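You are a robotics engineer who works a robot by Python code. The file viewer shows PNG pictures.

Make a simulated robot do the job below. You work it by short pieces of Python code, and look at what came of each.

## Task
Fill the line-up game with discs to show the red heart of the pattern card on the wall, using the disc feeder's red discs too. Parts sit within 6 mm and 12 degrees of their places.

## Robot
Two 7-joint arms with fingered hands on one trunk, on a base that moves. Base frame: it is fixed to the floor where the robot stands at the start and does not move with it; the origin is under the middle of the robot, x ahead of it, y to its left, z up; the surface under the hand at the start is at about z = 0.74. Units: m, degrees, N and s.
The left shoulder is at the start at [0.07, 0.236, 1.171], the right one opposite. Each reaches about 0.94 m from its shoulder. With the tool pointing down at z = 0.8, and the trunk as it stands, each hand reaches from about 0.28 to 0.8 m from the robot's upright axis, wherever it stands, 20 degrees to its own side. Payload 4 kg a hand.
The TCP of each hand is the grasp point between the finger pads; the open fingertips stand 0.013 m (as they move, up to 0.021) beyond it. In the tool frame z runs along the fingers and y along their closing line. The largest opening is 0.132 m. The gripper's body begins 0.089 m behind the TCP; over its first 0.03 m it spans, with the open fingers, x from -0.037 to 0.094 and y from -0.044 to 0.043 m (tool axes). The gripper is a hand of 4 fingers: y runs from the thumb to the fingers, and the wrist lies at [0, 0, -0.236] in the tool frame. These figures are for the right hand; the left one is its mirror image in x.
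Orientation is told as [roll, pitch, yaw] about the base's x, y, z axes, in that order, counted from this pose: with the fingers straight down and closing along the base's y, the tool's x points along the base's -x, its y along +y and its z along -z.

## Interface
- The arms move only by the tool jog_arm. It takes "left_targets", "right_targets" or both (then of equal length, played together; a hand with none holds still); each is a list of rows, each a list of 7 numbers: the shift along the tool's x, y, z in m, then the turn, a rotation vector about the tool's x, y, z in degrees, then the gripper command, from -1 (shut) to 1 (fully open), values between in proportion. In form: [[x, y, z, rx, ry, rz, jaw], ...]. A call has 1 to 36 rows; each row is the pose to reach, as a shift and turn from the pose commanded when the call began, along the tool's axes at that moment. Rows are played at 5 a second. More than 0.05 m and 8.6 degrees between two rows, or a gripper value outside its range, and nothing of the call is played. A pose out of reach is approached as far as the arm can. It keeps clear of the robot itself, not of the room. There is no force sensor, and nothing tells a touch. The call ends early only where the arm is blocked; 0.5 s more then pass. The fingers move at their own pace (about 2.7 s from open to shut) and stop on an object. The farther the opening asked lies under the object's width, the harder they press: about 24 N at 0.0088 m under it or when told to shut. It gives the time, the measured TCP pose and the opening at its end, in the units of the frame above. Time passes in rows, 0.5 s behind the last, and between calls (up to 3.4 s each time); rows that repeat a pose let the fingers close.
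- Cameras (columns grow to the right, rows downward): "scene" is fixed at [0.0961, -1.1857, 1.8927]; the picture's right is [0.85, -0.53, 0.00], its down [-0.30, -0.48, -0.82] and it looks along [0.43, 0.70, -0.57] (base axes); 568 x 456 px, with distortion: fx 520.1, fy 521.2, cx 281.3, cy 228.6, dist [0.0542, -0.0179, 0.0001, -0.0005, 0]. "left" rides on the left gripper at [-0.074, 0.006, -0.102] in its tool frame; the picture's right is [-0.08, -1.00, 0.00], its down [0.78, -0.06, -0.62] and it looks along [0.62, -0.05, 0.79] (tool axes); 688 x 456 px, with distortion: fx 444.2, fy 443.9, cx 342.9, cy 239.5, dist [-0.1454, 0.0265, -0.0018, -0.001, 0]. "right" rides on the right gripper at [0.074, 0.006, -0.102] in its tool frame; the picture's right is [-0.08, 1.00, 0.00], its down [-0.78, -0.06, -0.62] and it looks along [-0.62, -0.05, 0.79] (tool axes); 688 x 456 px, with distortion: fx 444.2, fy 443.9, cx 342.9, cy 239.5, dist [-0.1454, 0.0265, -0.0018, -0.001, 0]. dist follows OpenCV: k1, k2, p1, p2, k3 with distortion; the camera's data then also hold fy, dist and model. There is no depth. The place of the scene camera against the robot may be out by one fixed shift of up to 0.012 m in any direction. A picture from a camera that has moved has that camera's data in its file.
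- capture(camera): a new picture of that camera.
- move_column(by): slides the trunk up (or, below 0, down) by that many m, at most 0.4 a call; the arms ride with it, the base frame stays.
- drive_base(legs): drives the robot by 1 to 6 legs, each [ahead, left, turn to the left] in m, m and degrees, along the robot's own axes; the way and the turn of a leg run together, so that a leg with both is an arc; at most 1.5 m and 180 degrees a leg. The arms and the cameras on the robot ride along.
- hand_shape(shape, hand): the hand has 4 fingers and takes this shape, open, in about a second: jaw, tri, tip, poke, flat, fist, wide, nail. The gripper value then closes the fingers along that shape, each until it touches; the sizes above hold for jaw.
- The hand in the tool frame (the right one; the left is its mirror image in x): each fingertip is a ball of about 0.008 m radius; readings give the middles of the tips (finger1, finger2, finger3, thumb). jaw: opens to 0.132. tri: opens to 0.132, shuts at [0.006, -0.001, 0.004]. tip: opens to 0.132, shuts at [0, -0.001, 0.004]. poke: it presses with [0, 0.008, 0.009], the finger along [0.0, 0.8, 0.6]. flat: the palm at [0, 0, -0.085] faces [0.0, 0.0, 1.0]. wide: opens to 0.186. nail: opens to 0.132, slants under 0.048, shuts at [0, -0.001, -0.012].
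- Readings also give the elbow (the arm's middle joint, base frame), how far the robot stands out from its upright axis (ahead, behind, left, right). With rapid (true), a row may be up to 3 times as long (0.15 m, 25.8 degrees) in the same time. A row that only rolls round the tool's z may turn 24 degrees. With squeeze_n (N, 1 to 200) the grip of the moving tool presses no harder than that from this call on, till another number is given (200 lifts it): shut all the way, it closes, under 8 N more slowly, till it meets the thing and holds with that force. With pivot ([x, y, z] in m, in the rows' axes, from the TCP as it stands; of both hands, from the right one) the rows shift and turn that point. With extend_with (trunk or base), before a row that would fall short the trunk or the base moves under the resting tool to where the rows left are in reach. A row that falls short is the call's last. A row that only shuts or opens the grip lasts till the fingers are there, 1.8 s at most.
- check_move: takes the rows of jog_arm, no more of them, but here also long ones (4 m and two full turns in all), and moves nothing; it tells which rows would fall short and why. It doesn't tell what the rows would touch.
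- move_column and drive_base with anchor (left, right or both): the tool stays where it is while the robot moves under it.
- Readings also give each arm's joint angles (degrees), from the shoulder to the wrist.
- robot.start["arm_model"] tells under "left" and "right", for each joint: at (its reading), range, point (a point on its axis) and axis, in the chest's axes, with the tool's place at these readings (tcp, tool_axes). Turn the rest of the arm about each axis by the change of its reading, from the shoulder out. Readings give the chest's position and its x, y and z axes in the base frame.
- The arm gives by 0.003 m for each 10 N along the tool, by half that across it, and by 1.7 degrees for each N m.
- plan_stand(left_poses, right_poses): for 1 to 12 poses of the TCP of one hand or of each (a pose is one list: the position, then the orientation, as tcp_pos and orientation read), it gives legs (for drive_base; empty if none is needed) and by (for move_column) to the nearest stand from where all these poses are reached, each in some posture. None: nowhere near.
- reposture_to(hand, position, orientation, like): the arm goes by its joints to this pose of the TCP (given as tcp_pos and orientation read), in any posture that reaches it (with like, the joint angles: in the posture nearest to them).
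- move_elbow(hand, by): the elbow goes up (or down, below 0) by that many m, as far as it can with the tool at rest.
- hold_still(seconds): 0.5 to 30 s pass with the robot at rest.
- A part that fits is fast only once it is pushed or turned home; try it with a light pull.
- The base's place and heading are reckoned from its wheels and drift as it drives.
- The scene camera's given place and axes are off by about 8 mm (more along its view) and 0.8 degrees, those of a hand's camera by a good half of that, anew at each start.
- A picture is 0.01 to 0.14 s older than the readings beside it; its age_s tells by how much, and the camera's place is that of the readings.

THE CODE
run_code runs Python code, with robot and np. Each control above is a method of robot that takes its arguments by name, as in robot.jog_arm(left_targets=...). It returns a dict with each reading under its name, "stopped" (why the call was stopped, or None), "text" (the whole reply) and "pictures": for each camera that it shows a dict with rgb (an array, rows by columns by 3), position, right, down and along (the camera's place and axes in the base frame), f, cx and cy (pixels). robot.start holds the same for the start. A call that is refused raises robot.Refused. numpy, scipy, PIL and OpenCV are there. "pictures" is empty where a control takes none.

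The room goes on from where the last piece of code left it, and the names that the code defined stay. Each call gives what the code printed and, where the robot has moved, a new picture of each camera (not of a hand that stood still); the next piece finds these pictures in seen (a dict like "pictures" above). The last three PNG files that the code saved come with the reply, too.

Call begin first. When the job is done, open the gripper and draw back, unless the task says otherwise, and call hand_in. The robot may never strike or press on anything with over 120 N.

Request:
begin()

```text
The code runs in /workdir/runs/start0.
time_s: 0.0
left_tcp_pos: [0.5648, 0.2999, 1.1245]
left_orientation: [-0.1, -0.1, -0.1]
left_width: 0.1317
left_shape: jaw
left_fingertips: [[-0.0226, 0.0731, 0.0048], [0.0, 0.0744, 0.0045], [0.0225, 0.0744, 0.0051], [-0.0004, -0.0759, 0.0044]]
left_joint angles: [144.0, 28.4, -137.5, 81.8, -83.7, 46.7, -144.0]
left_elbow: [0.2742, 0.3776, 1.4147]
right_tcp_pos: [0.4569, -0.1603, 1.0902]
right_orientation: [0.0, 0.0, -0.1]
right_width: 0.1318
right_shape: jaw
right_fingertips: [[0.0228, 0.0743, 0.0044], [-0.0004, 0.0738, 0.0046], [-0.0226, 0.0743, 0.0046], [-0.0002, -0.0747, 0.004]]
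right_joint angles: [138.3, 32.9, -110.1, 111.1, -83.7, 39.7, 73.1]
right_elbow: [0.2827, -0.3991, 1.3913]
trunk travel left (down, up): [-0.65, 0.29]
robot x, y, heading: [-0.0004, 0.0042, -0.1]
stands out: [0.664, 0.288, 0.467, 0.474]
chest position: [0.0041, -0.0001, 1.1708]
chest axes: [[1.0, 0.0, -0.0034], [0.0, 1.0, -0.0003], [0.0034, 0.0003, 1.0]]
at 0 s; pictures: scene, right, left
```

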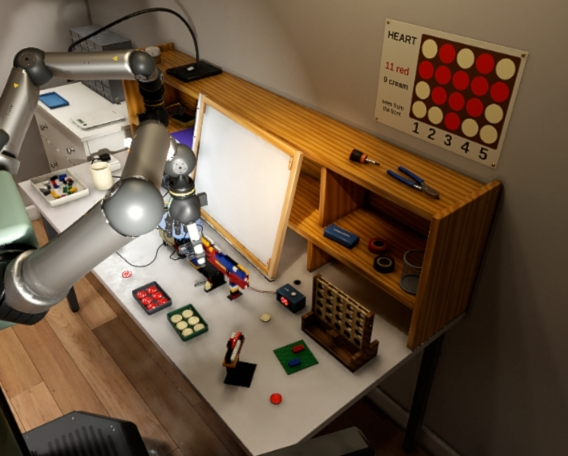

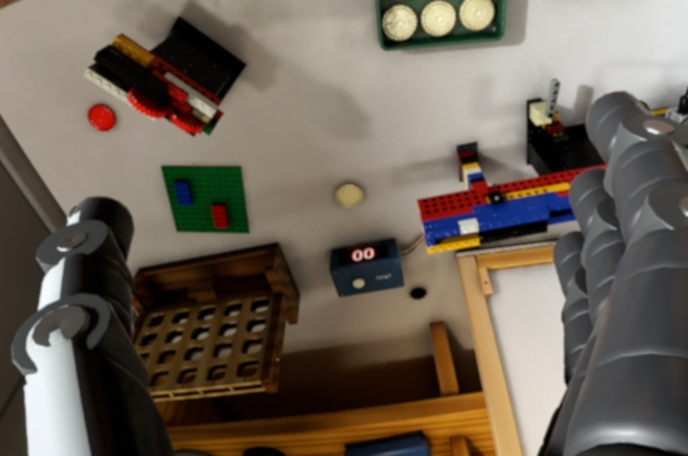

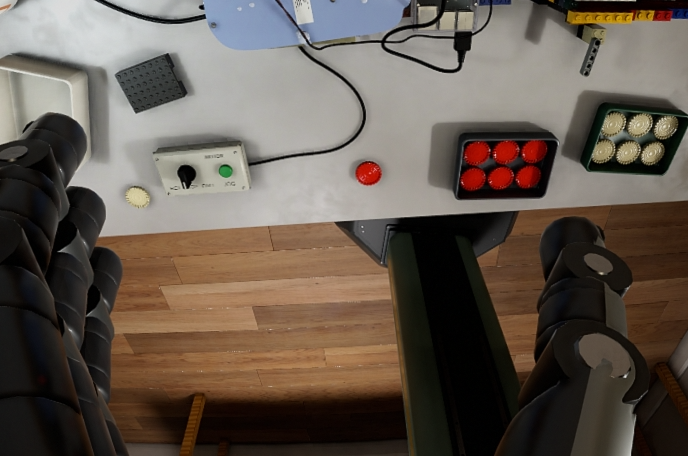

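```python
from PIL import Image
import cv2, json
print(robot.start.keys())
print(robot.start['text'])
P=robot.start['pictures']
for k,v in P.items():
    print(k,{a:b for a,b in v.items() if a!='rgb'})
def up(p,name,box=None,s=3):
    im=Image.fromarray(p['rgb'] if isinstance(p,dict) else p)
    if box: im=im.crop(box)
    im=im.resize((int(im.width*s),int(im.height*s)),Image.BICUBIC); im.save(name)
up(P['scene'],'a.png',(360,0,568,200),5)
up(P['scene'],'b.png',(100,180,420,430),4)
up(P['left'],'c.png',(100,0,688,260),2.5)
print(robot.start['arm_model'])
```

```text
dict_keys(['stopped', 'text', 'time_s', 'left_tcp_pos', 'left_orientation', 'left_width', 'left_shape', 'left_fingertips', 'left_joint angles', 'left_elbow', 'right_tcp_pos', 'right_orientation', 'right_width', 'right_shape', 'right_fingertips', 'right_joint angles', 'right_elbow', 'trunk travel left (down, up)', 'robot x, y, heading', 'stands out', 'chest position', 'chest axes', 'pictures', 'arm_model'])
time_s: 0.0
left_tcp_pos: [0.5648, 0.2999, 1.1245]
left_orientation: [-0.1, -0.1, -0.1]
left_width: 0.1317
left_shape: jaw
left_fingertips: [[-0.0226, 0.0731, 0.0048], [0.0, 0.0744, 0.0045], [0.0225, 0.0744, 0.0051], [-0.0004, -0.0759, 0.0044]]
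left_joint angles: [144.0, 28.4, -137.5, 81.8, -83.7, 46.7, -144.0]
left_elbow: [0.2742, 0.3776, 1.4147]
right_tcp_pos: [0.4569, -0.1603, 1.0902]
right_orientation: [0.0, 0.0, -0.1]
right_width: 0.1318
right_shape: jaw
right_fingertips: [[0.0228, 0.0743, 0.0044], [-0.0004, 0.0738, 0.0046], [-0.0226, 0.0743, 0.0046], [-0.0002, -0.0747, 0.004]]
right_joint angles: [138.3, 32.9, -110.1, 111.1, -83.7, 39.7, 73.1]
right_elbow: [0.2827, -0.3991, 1.3913]
trunk travel left (down, up): [-0.65, 0.29]
robot x, y, heading: [-0.0004, 0.0042, -0.1]
stands out: [0.664, 0.288, 0.467, 0.474]
chest position: [0.0041, -0.0001, 1.1708]
chest axes: [[1.0, 0.0, -0.0034], [0.0, 1.0, -0.0003], [0.0034, 0.0003, 1.0]]
scene {'position': array([ 0.0961, -1.1857,  1.8927]), 'right': array([ 0.8499, -0.5269,  0.    ]), 'down': array([-0.2984, -0.4814, -0.8241]), 'along': array([ 0.4342,  0.7004, -0.5664]), 'f': 520.1, 'cx': 281.3, 'cy': 228.6, 'fy': 521.2, 'dist': array([ 0.0542, -0.0179,  0.0001, -0.0005,  0.    ]), 'model': 'radial', 'age_s': 0.131}
right {'position': array([ 0.3826, -0.1542,  1.1949]), 'right': array([ 7.80e-02,  9.97e-01, -3.00e-04]), 'down': array([ 0.7859, -0.0612,  0.6153]), 'along': array([ 0.6134, -0.0483, -0.7883]), 'f': 444.2, 'cx': 342.9, 'cy': 239.5, 'fy': 443.9, 'dist': array([-0.1454,  0.0265, -0.0018, -0.001 ,  0.    ]), 'model': 'radial', 'age_s': 0.134}
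left {'position': array([0.6381, 0.3053, 1.2246]), 'right': array([ 0.0749, -0.9972,  0.0027]), 'down': array([-0.7863, -0.0574,  0.6152]), 'along': array([-0.6133, -0.0482, -0.7884]), 'f': 444.2, 'cx': 342.9, 'cy': 239.5, 'fy': 443.9, 'dist': array([-0.1454,  0.0265, -0.0018, -0.001 ,  0.    ]), 'model': 'radial', 'age_s': 0.139}
{'left': {'at': [144.01, 28.37, -137.5, 81.8, -83.74, 46.73, -144.0], 'range': [[-66.0, 170.0], [-23.0, 147.0], [-147.0, 147.0], [2.0, 144.0], [-84.0, 84.0], [-115.0, 115.0], [-172.0, 172.0]], 'point': [[0.066, 0.1619, 0.0006], [0.066, 0.2352, 0.0006], [0.1196, 0.2847, 0.075], [0.2694, 0.3815, 0.2432], [0.5203, 0.2531, 0.2472], [0.5544, 0.2993, 0.1937], [0.5548, 0.2992, 0.1387]], 'axis': [[0.0, -1.0, -0.0003], [-0.8111, -0.0002, 0.5849], [-0.5146, -0.475, -0.7138], [0.3431, 0.6489, -0.6791], [-0.3973, -0.5549, -0.7309], [-0.8087, 0.5882, -0.0071], [-0.0082, 0.0008, 1.0]], 'slides': [False, False, False, False, False, False, False], 'tcp': [0.5563, 0.2991, -0.0427], 'tool_axes': [[-1.0, 0.0005, -0.0082], [0.0005, 1.0, -0.0008], [0.0082, -0.0008, -1.0]]}, 'right': {'at': [138.35, 32.92, -110.15, 111.1, -83.69, 39.65, 73.14], 'range': [[-66.0, 170.0], [-23.0, 147.0], [-147.0, 147.0], [2.0, 144.0], [-84.0, 84.0], [-115.0, 115.0], [-172.0, 172.0]], 'point': [[0.066, -0.1626, 0.0005], [0.066, -0.2358, 0.0004], [0.1239, -0.2925, 0.066], [0.2777, -0.3999, 0.2238], [0.4004, -0.1461, 0.2209], [0.4487, -0.1606, 0.1608], [0.449, -0.1606, 0.1058]], 'axis': [[0.0, -1.0, -0.0003], [0.7495, 0.0002, -0.662], [0.5557, -0.5436, 0.629], [-0.5797, 0.2889, 0.7619], [0.733, -0.2235, 0.6425], [0.29, 0.957, 0.002], [0.006, 0.0003, -1.0]], 'slides': [False, False, False, False, False, False, False], 'tcp': [0.4501, -0.1606, -0.0756], 'tool_axes': [[-1.0, 0.0001, -0.006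], [0.0001, 1.0, 0.0003], [0.006, 0.0003, -1.0]]}}
at 0 s; pictures: a.png, b.png, c.png
```

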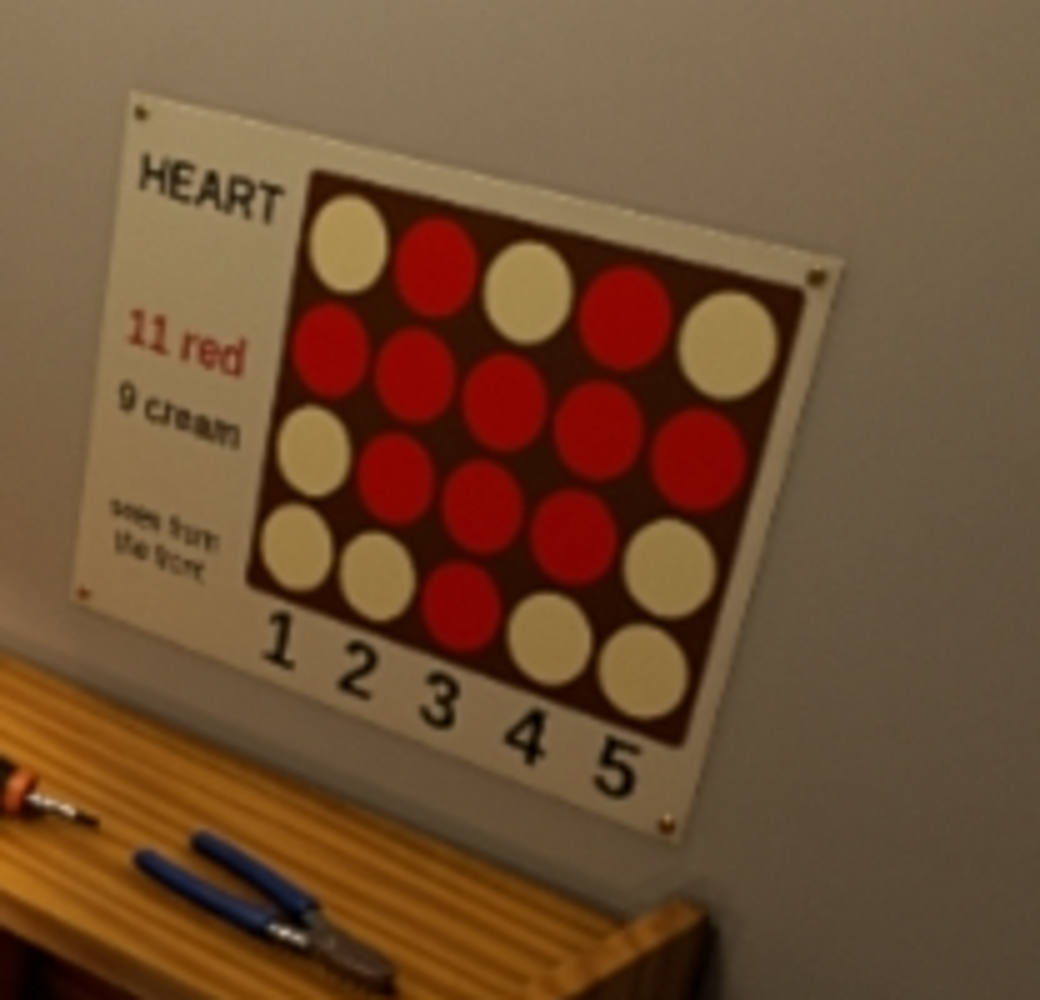

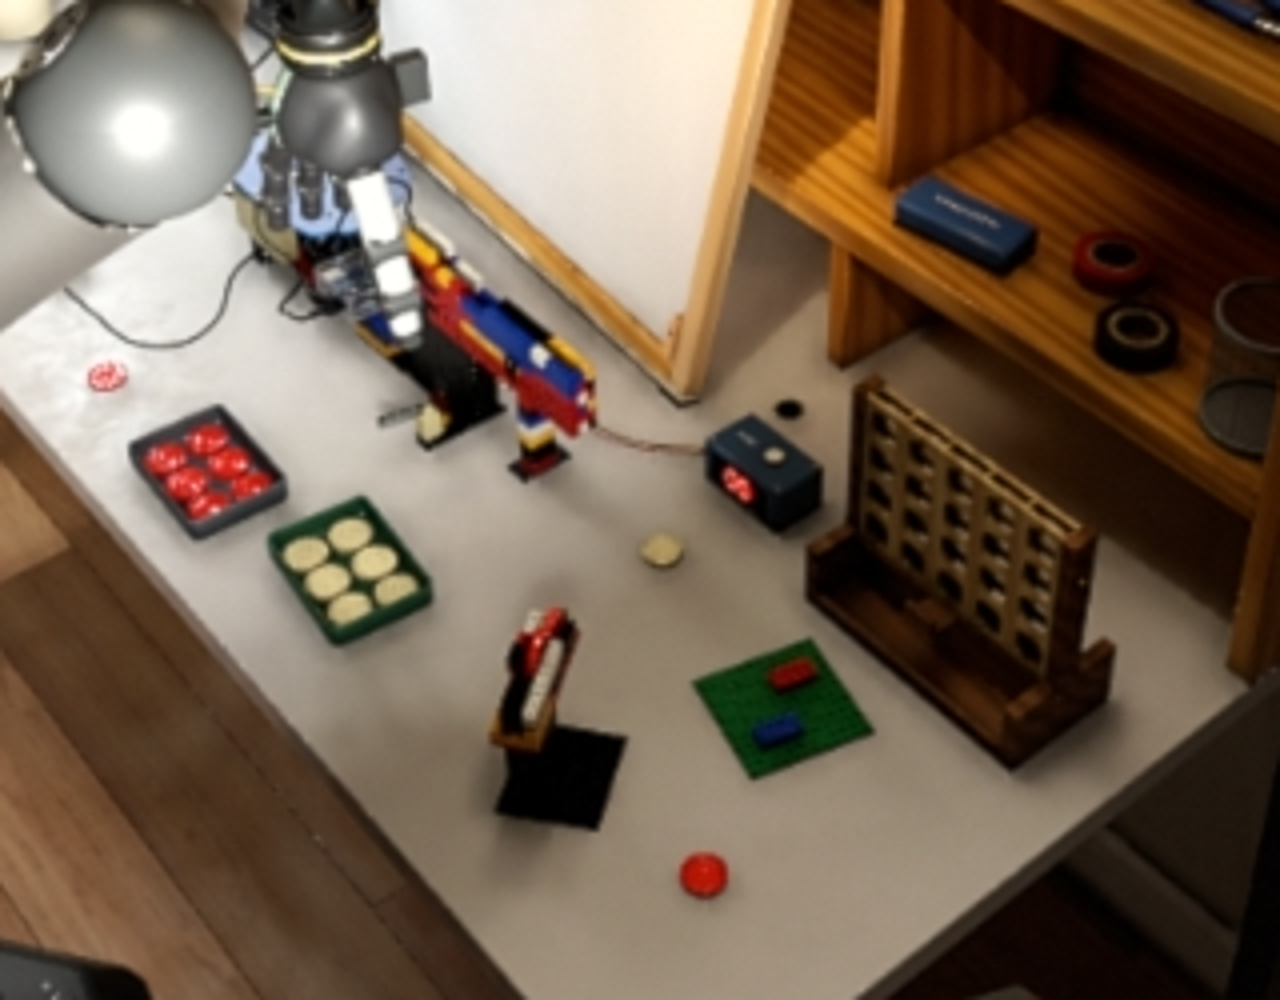

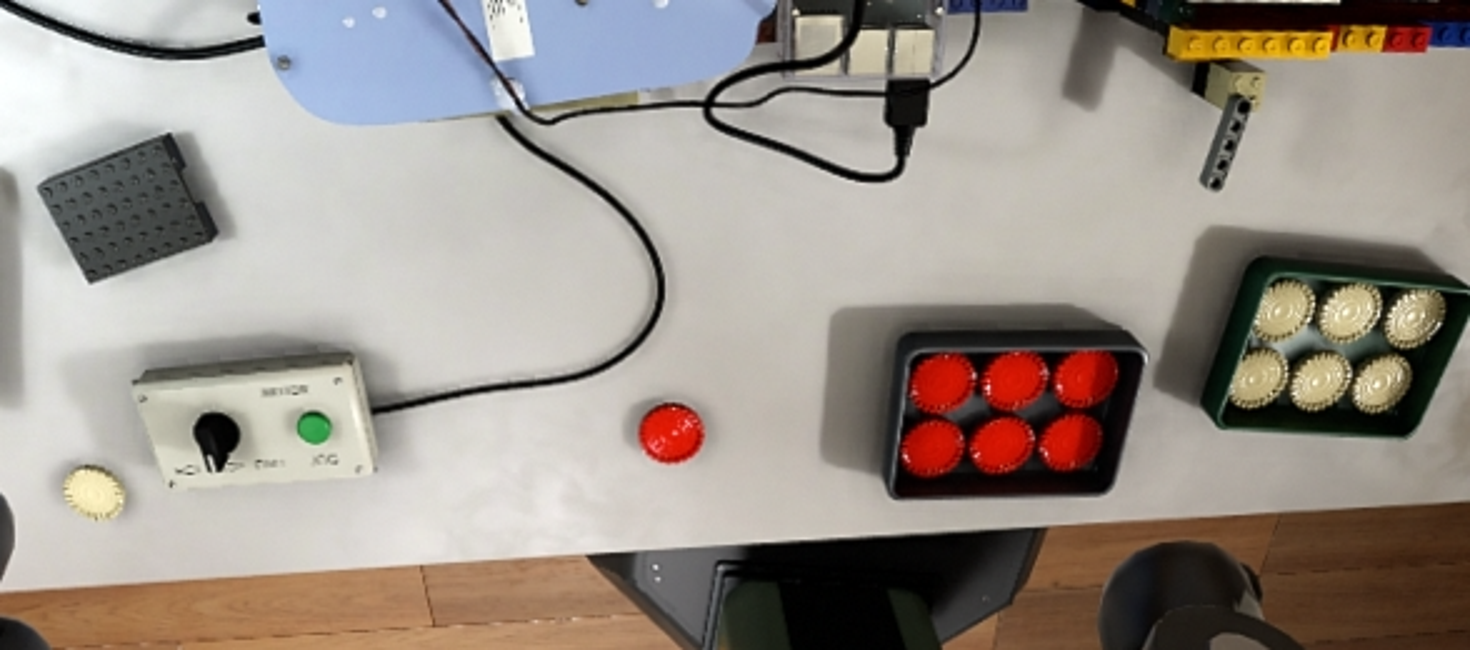

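```python
import time
from scipy.spatial.transform import Rotation as Rot
R0=np.diag([-1.,1,-1])
def ori2R(o): return Rot.from_euler('xyz',o,degrees=True).as_matrix()@R0
def R2ori(R): return Rot.from_matrix(R@R0.T).as_euler('xyz',degrees=True)
def Kd(p): return np.array([[p['f'],0,p['cx']],[0,p['fy'],p['cy']],[0,0,1.]]),np.array(p['dist'],float)
def camR(p): return np.array([p['right'],p['down'],p['along']]).T
def ray(p,u,v):
    K,d=Kd(p)
    n=cv2.undistortPointsIter(np.array([[[u,v]]],float),K,d,None,None,(cv2.TERM_CRITERIA_COUNT|cv2.TERM_CRITERIA_EPS,50,1e-9))[0,0]
    r=camR(p)@np.array([n[0],n[1],1.]); return np.array(p['position']),r/np.linalg.norm(r)
def onz(p,u,v,z=0.74):
    o,r=ray(p,u,v); return o+r*(z-o[2])/r[2]
def proj(p,X):
    K,d=Kd(p); X=np.atleast_2d(np.array(X,float))
    Xc=(X-np.array(p['position']))@camR(p)
    return cv2.projectPoints(Xc.reshape(-1,1,3),np.zeros(3),np.zeros(3),K,d)[0].reshape(-1,2)
def tri(*obs):
    A=np.zeros((3,3));b=np.zeros(3);L=[]
    for p,u,v in obs:
        o,r=ray(p,u,v); M=np.eye(3)-np.outer(r,r);A+=M;b+=M@o;L.append((o,M))
    X=np.linalg.solve(A,b)
    return X,[round(float(np.linalg.norm(M@(X-o))),4) for o,M in L]
np.set_printoptions(precision=4,suppress=True,linewidth=160)
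S0,Rr0,L0=P['scene'],P['right'],P['left']
print('red loose R',tri((S0,276,398.5),(Rr0,102,117)))
print('cream loose',tri((S0,265.5,317.5),(Rr0,349,194)))
print('red loose L',tri((S0,127,274),(L0,368.5,173)))
for n,(u,v) in dict(redtray=(503,166),creamtray=(633,138),creamL=(137,197),green=(226,171),knob=(186,175)).items(): print(n,onz(L0,u,v,0.745))
print('game top left',tri((S0,317,276),(Rr0,272,392)))
for n,(u,v) in dict(g1=(302,328),g2=(353,372),g3=(378,353),stand=(240,375),standtop=(236,340),counter=(291,300),desk=(262,455),desk2=(412,350)).items(): print(n,onz(S0,u,v))
up(Rr0,'a.png',(60,0,400,230),4)
up(Rr0,'b.png',(110,200,440,430),4)
up(Rr0,'c.png',(380,50,688,290),4)
```

```text
red loose R (array([ 0.5434, -0.4323,  0.7491]), [0.0037, 0.0037])
cream loose (array([ 0.665 , -0.1683,  0.7554]), [0.0059, 0.0059])
red loose L (array([0.3774, 0.2553, 0.7618]), [0.0027, 0.0027])
redtray [0.3946 0.0865 0.745 ]
creamtray [ 0.4502 -0.072   0.745 ]
creamL [0.3156 0.5505 0.745 ]
green [0.3615 0.428  0.745 ]
knob [0.3527 0.4794 0.745 ]
game top left (array([ 0.7891, -0.2605,  0.9332]), [0.003, 0.003])
g1 [ 0.7514 -0.2488  0.74  ]
g2 [ 0.7789 -0.4634  0.74  ]
g3 [ 0.8835 -0.4469  0.74  ]
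stand [ 0.5064 -0.307   0.74  ]
standtop [ 0.5572 -0.186   0.74  ]
counter [ 0.7906 -0.1255  0.74  ]
desk [ 0.4399 -0.5441  0.74  ]
desk2 [ 0.9752 -0.4896  0.74  ]
at 0 s; pictures: a.png, b.png, c.png
```

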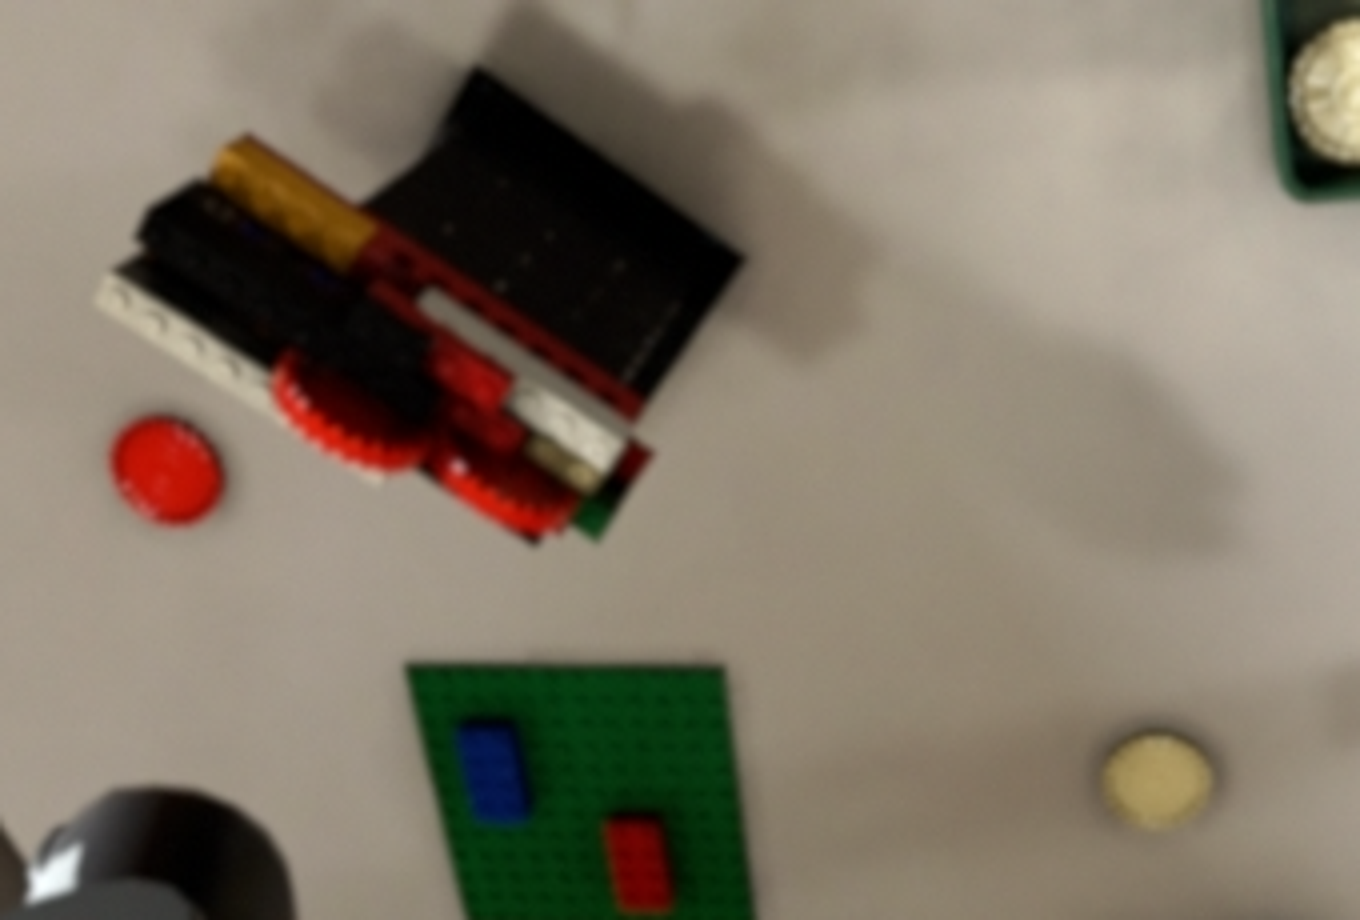

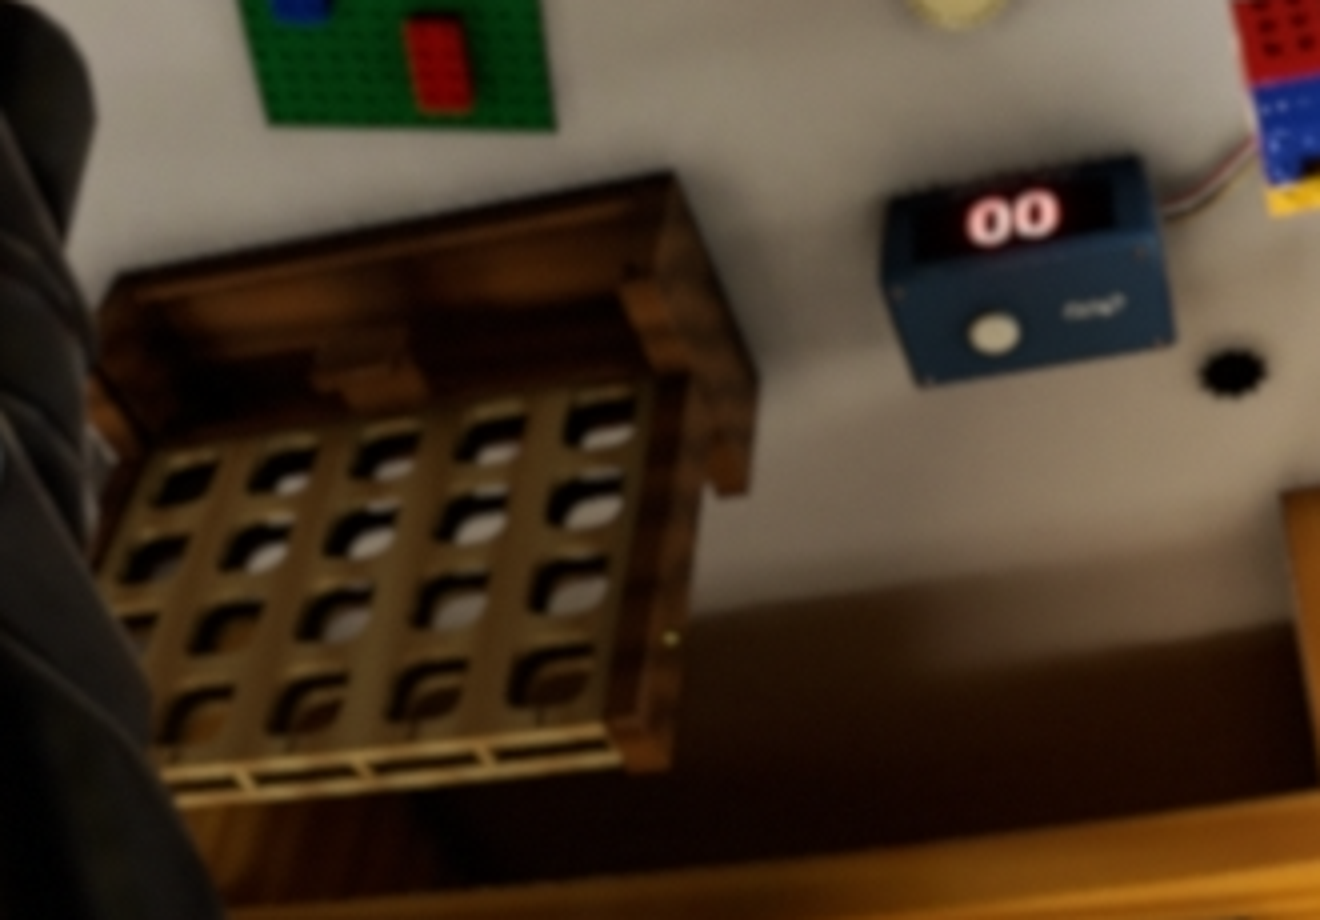

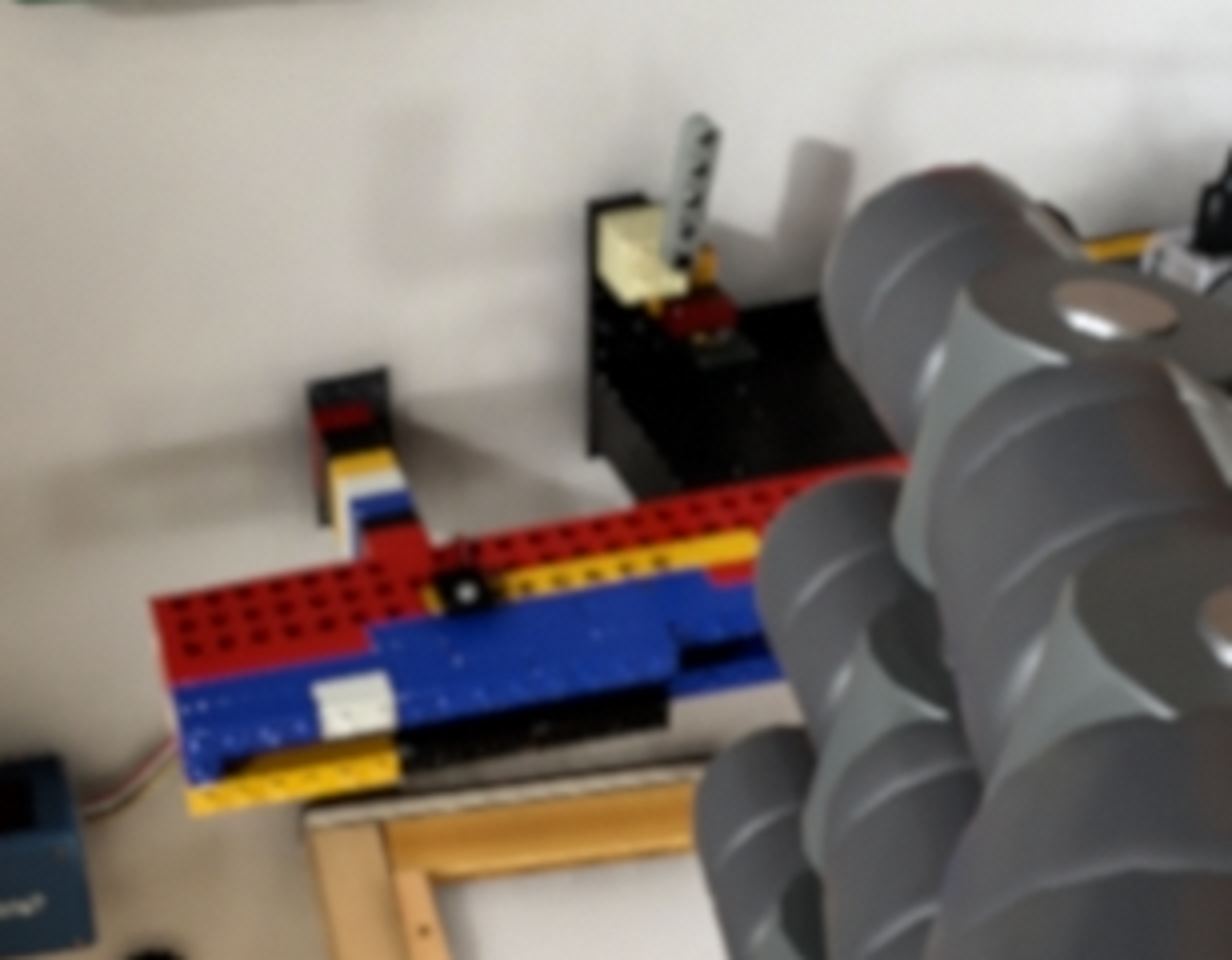

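```python
from scipy.spatial.transform import Slerp
ST={'r':dict(robot.start)}
JAW={'left':1.0,'right':1.0}
def upd(r):
    d=dict(ST['r']); d.update(r); ST['r']=d; return r
def pose(h):
    r=ST['r']; return np.array(r[h+'_tcp_pos'],float),ori2R(r[h+'_orientation'])
def rows_for(h,wps,jaw=None,step=0.04,astep=7.5,start=None,ease=True):
    p0,Rs=pose(h) if start is None else start
    rows=[];pa,Ra=p0,Rs
    j=JAW[h] if jaw is None else jaw
    for w in wps:
        pb=np.array(w[0],float); Rb=Ra if (len(w)<2 or w[1] is None) else (ori2R(w[1]) if np.ndim(w[1])==1 else np.array(w[1]))
        st=w[2] if len(w)>2 else step
        rv=Rot.from_matrix(Ra.T@Rb).as_rotvec()
        n=max(1,int(np.ceil(max(np.linalg.norm(pb-pa)/st,np.degrees(np.linalg.norm(rv))/astep))))
        for i in range(1,n+1):
            t=i/n; p=pa+(pb-pa)*t; R=Ra@Rot.from_rotvec(rv*t).as_matrix()
            rows.append([*map(float,Rs.T@(p-p0)),*map(float,Rot.from_matrix(Rs.T@R).as_rotvec(degrees=True)),float(j)])
        pa,Ra=pb,Rb
    return rows,pa,Ra
def brief(h):
    r=ST['r']; print(h,'t',r['time_s'],'pos',r[h+'_tcp_pos'],'ori',r[h+'_orientation'],'w',r[h+'_width'],'q',r[h+'_joint angles'],'elb',r[h+'_elbow'],'chest',r['chest position'])
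def go(h,*wps,jaw=None,step=0.04,astep=7.5,quiet=False,**kw):
    rows,pe,Re=rows_for(h,wps,jaw,step,astep)
    assert len(rows)<=36,len(rows)
    r=upd(robot.jog_arm(**{h+'_targets':rows},**kw))
    if jaw is not None: JAW[h]=jaw
    p,R=pose(h); e=p-pe; ea=np.degrees(np.linalg.norm(Rot.from_matrix(R@Re.T).as_rotvec()))
    if r['stopped'] or np.linalg.norm(e)>0.004 or ea>2:
        print('!!',r['stopped'],'err',e,ea); print(r['text'][-600:])
    if not quiet: brief(h)
    return r
def chk(h,*wps):
    rows,pe,Re=rows_for(h,wps,None,0.12,22)
    r=robot.check_move(**{h+'_targets':rows}); return r['text']
CAMT={'left':(np.array([-0.074,0.006,-0.102]),),'right':(np.array([0.074,0.006,-0.102]),)}
def cap(c):
    r=robot.capture(camera=c); return r['pictures'][c]
print(chk('left',([0.55,0.45,1.12],[0,-30,0])))
r=go('left',([0.55,0.45,1.12],[0,-30,0]))
print(r['text']); print(r['pictures'].keys())
```

```text
every row is in reach
left fingertips at the last pose, as now bent (base frame): [[0.57, 0.523, 1.127], [0.55, 0.523, 1.116], [0.53, 0.523, 1.104], [0.55, 0.373, 1.116]]
left t 1.3 pos [0.5484, 0.4513, 1.1174] ori [-0.3, -30.1, 0.2] w 0.1318 q [156.9, 70.1, -130.9, 106.1, -81.1, 9.7, -147.5] elb [0.1454, 0.5549, 1.2897] chest [0.0026, 0.0025, 1.1717]
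time_s: 1.3
left_tcp_pos: [0.5484, 0.4513, 1.1174]
left_orientation: [-0.3, -30.1, 0.2]
left_width: 0.1318
left_shape: jaw
left_fingertips: [[-0.0226, 0.0731, 0.0048], [0.0, 0.0744, 0.0045], [0.0225, 0.0744, 0.0051], [-0.0004, -0.0759, 0.0044]]
left_joint angles: [156.9, 70.1, -130.9, 106.1, -81.1, 9.7, -147.5]
left_elbow: [0.1454, 0.5549, 1.2897]
right_tcp_pos: [0.4571, -0.1581, 1.0931]
right_orientation: [-0.1, 0.0, -0.1]
right_width: 0.1318
right_shape: jaw
right_fingertips: [[0.0228, 0.0743, 0.0044], [-0.0004, 0.0738, 0.0046], [-0.0226, 0.0743, 0.0046], [-0.0002, -0.0747, 0.004]]
right_joint angles: [138.3, 32.9, -110.3, 110.9, -83.7, 39.7, 72.9]
right_elbow: [0.2827, -0.3991, 1.3913]
left joints allow a turn about the tool's z of: [20.0, -320.0]
trunk travel left (down, up): [-0.65, 0.29]
robot x, y, heading: [-0.0004, 0.0043, -0.1]
stands out: [0.583, 0.288, 0.634, 0.471]
chest position: [0.0026, 0.0025, 1.1717]
chest axes: [[1.0, -0.0001, -0.0024], [0.0001, 1.0, -0.0019], [0.0024, 0.0019, 1.0]]
dict_keys([])
at 1 s; pictures: scene, left
```

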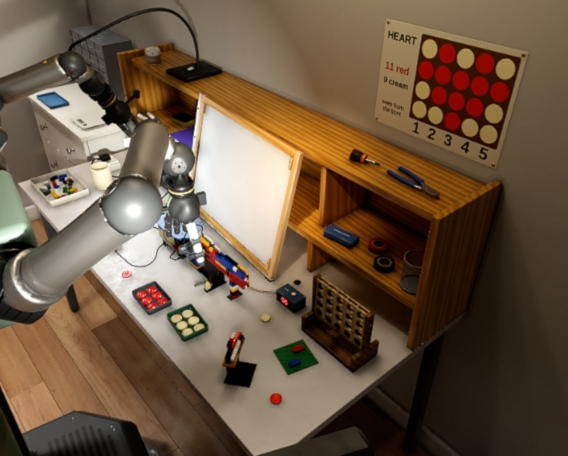

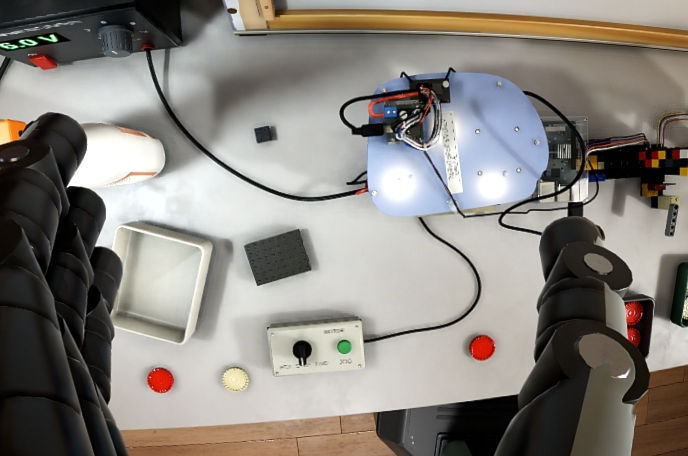

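```python
L1=seen['left']
up(L1,'a.png',(240,290,400,400),7)
im=Image.fromarray(L1['rgb']).crop((400,90,500,210)).rotate(90,expand=True); im.resize((im.width*7,im.height*7),Image.BICUBIC).save('b.png')
print(onz(L1,160,379,0.748),onz(L1,235,379,0.748),onz(L1,482,347,0.748))
print(tri((L1,235,379),(L0,137,197)),tri((L1,482,347),(L0,368.5,173)))
print('plate screw',tri((L1,376,193),(L0,214,25.5)))
print('whiteboard',tri((S0,301,152),(Rr0,520,455)), onz(S0,272,281), onz(Rr0,457,253), onz(L1,237,34))
```

```text
[0.3091 0.6409 0.748 ] [0.3166 0.5496 0.748 ] [0.3718 0.2554 0.748 ]
(array([0.3157, 0.5501, 0.7455]), [0.0003, 0.0003]) (array([0.3685, 0.252 , 0.7403]), [0.0003, 0.0003])
plate screw (array([0.5499, 0.4086, 0.8228]), [0.0006, 0.0006])
whiteboard (array([0.9277, 0.0476, 1.0534]), [0.0985, 0.0985]) [ 0.7869 -0.0113  0.74  ] [ 0.7716 -0.0308  0.74  ] [0.7117 0.5639 0.74  ]
at 1 s; pictures: a.png, b.png
```

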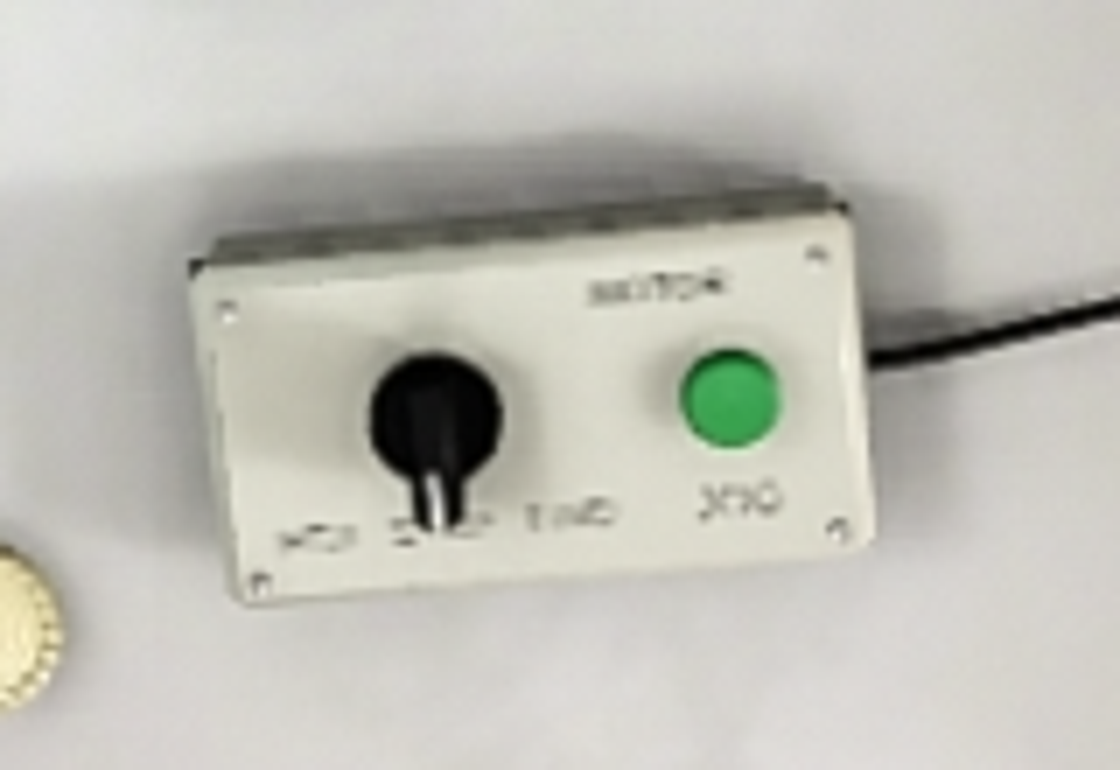

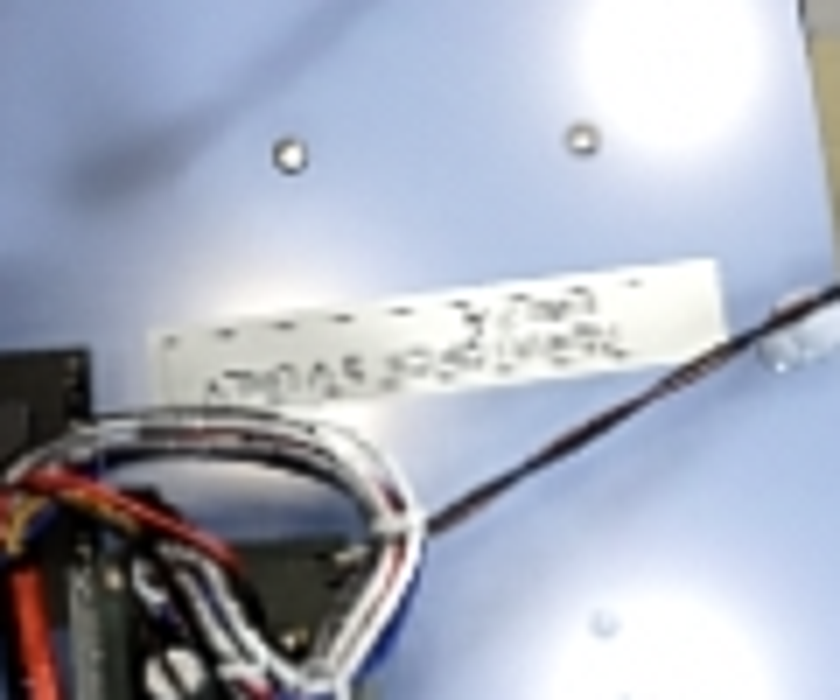

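```python
r=go('right',([0.42,-0.36,1.10],[0,0,0]))
r=go('left',([0.56,0.10,1.10],[0,-38,0]))
```

```text
!! None err [ 0.0013 -0.0013 -0.0048] 0.22360677504513013
0.1, 0.0]
right_width: 0.1318
right_shape: jaw
right_fingertips: [[0.0228, 0.0743, 0.0044], [-0.0004, 0.0738, 0.0046], [-0.0226, 0.0743, 0.0046], [-0.0002, -0.0747, 0.004]]
right_joint angles: [165.3, 50.4, -145.5, 115.1, -84.7, 40.6, 44.3]
right_elbow: [0.1545, -0.4884, 1.3925]
right joints allow a turn about the tool's z of: [120.0, -210.0]
trunk travel left (down, up): [-0.65, 0.29]
robot x, y, heading: [-0.0004, 0.0042, -0.1]
stands out: [0.584, 0.288, 0.632, 0.577]
chest position: [0.0027, 0.0007, 1.1702]
chest axes: [[1.0, 0.0001, -0.0024], [-0.0001, 1.0, 0.0001], [0.0024, -0.0001, 1.0]]
right t 3.0 pos [0.4213, -0.3613, 1.0952] ori [0.2, 0.1, 0.0] w 0.1318 q [165.3, 50.4, -145.5, 115.1, -84.7, 40.6, 44.3] elb [0.1545, -0.4884, 1.3925] chest [0.0027, 0.0007, 1.1702]
left t 6.0 pos [0.5597, 0.0978, 1.1014] ori [0.5, -37.8, -0.1] w 0.1318 q [140.8, 25.6, -113.0, 120.7, -69.7, 1.5, -87.1] elb [0.2846, 0.3614, 1.415] chest [0.0028, -0.0014, 1.1717]
at 6 s; pictures: scene, right, left
```

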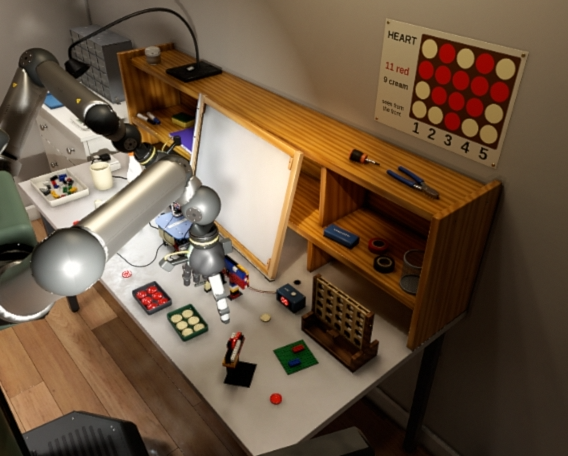

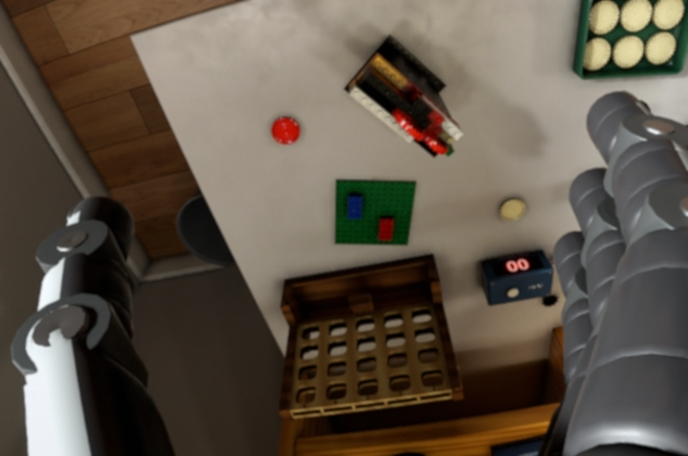

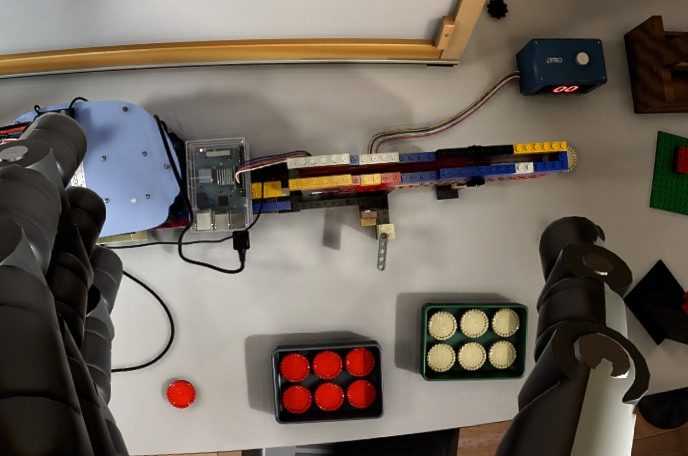

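```python
L2=seen['left'];R2=seen['right'];S2=seen['scene']
up(L2,'a.png',(240,110,600,290),4)
up(R2,'b.png',(320,20,490,180),6)
up(S2,'c.png',(200,310,290,410),9)
```

```text
at 6 s; pictures: a.png, b.png, c.png
```

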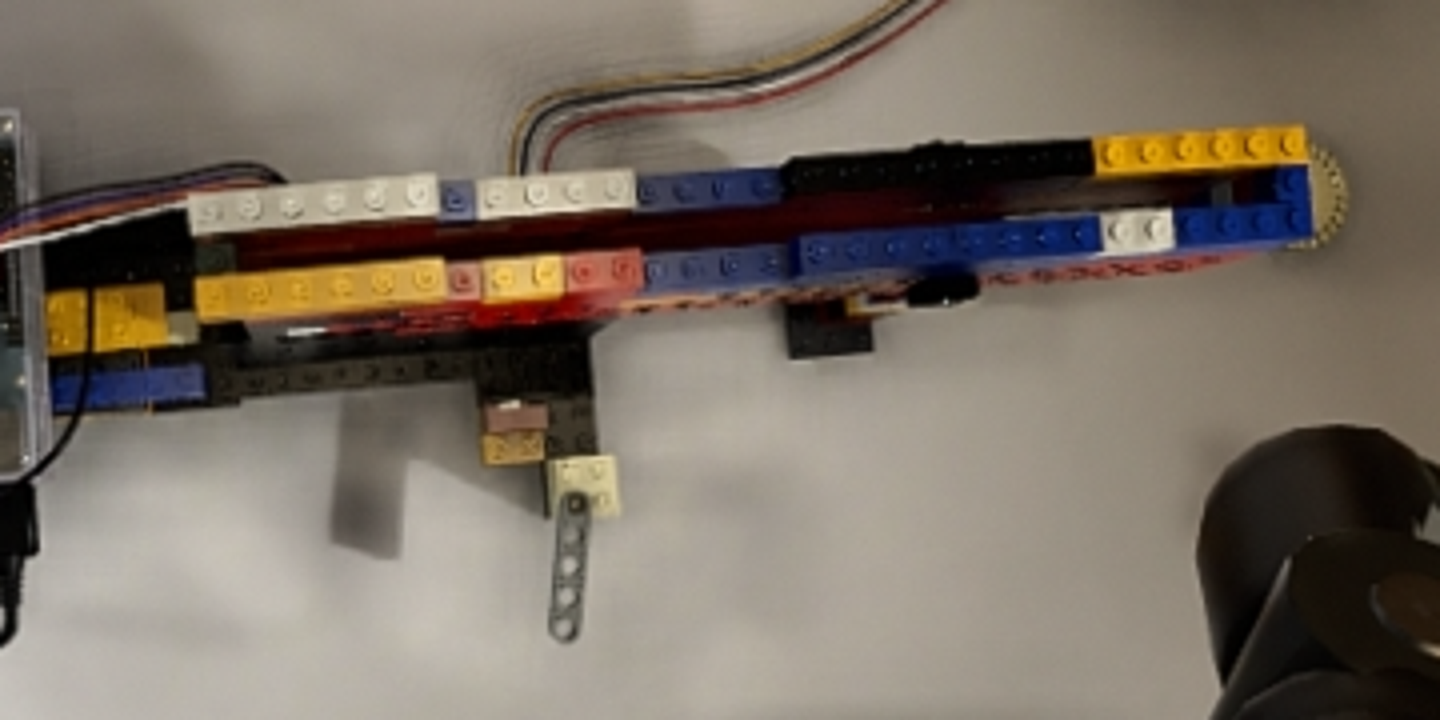

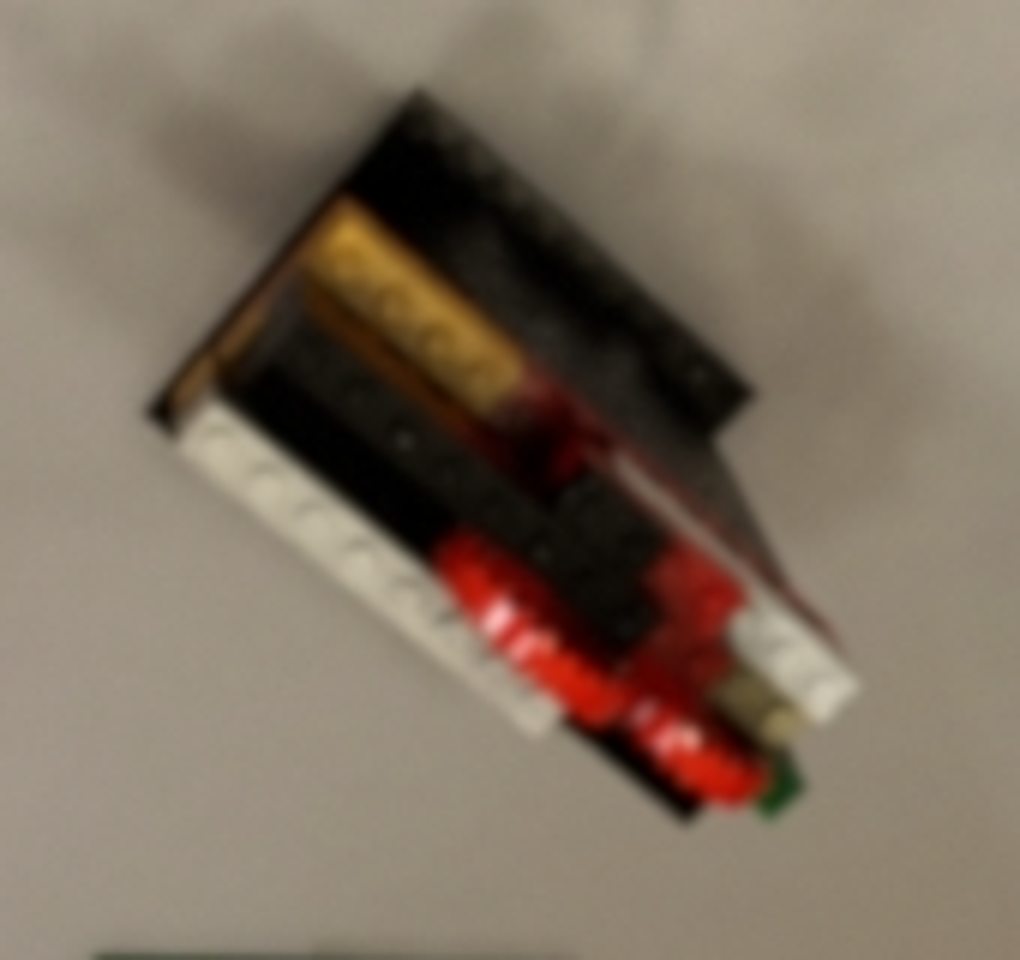

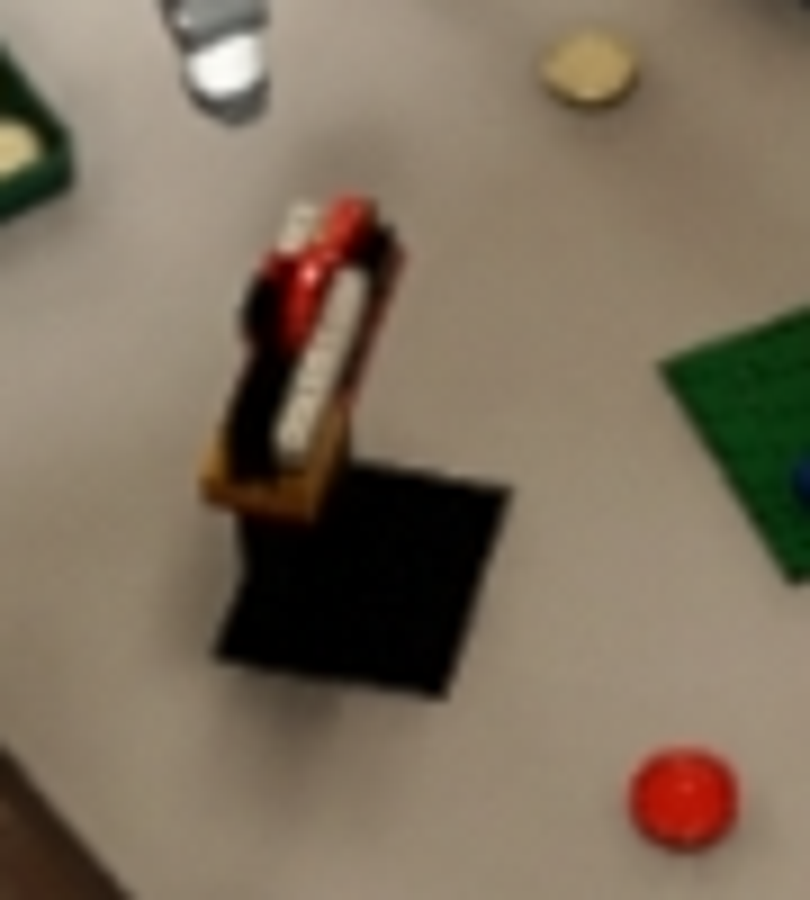

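```python
print(chk('left',([0.50,0.45,1.12],[0,-30,0]),([0.48,0.74,1.12],[0,-30,30])))
r=go('left',([0.50,0.45,1.12],[0,-30,0]),([0.48,0.74,1.12],[0,-30,30]))
```

```text
left hand would fall short: row 3, 4, 5, 6 (row 3: joint 1, 5 at its end (1 is at the shoulder); short by 0.018 m and 0.0 degrees; another posture of the arm reaches the last pose; with extend_with the robot looks for a place from which the rows are in reach)
left fingertips at the last pose, as now bent (base frame): [[0.462, 0.818, 1.124], [0.445, 0.808, 1.113], [0.428, 0.798, 1.101], [0.52, 0.678, 1.114]]
!! None err [ 0.024  -0.3047 -0.0025] 30.35456232287769
, 0.1, 0.0]
right_width: 0.1318
right_shape: jaw
right_fingertips: [[0.0228, 0.0743, 0.0044], [-0.0004, 0.0738, 0.0046], [-0.0226, 0.0743, 0.0046], [-0.0002, -0.0747, 0.004]]
right_joint angles: [165.2, 50.3, -145.4, 115.2, -84.7, 40.5, 44.6]
right_elbow: [0.1554, -0.4912, 1.3936]
left joints allow a turn about the tool's z of: [30.0, -310.0]
trunk travel left (down, up): [-0.65, 0.29]
robot x, y, heading: [-0.0004, 0.0042, -0.1]
stands out: [0.539, 0.288, 0.644, 0.576]
chest position: [0.0024, 0.0016, 1.1713]
chest axes: [[1.0, 0.0001, -0.0022], [-0.0001, 1.0, -0.0005], [0.0022, 0.0005, 1.0]]
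left t 8.7 pos [0.504, 0.4353, 1.1175] ori [-0.3, -30.4, -0.2] w 0.1318 q [168.7, 74.6, -137.4, 116.3, -84.4, 10.3, -143.0] elb [0.1151, 0.5649, 1.2769] chest [0.0024, 0.0016, 1.1713]
at 9 s; pictures: scene, left
```

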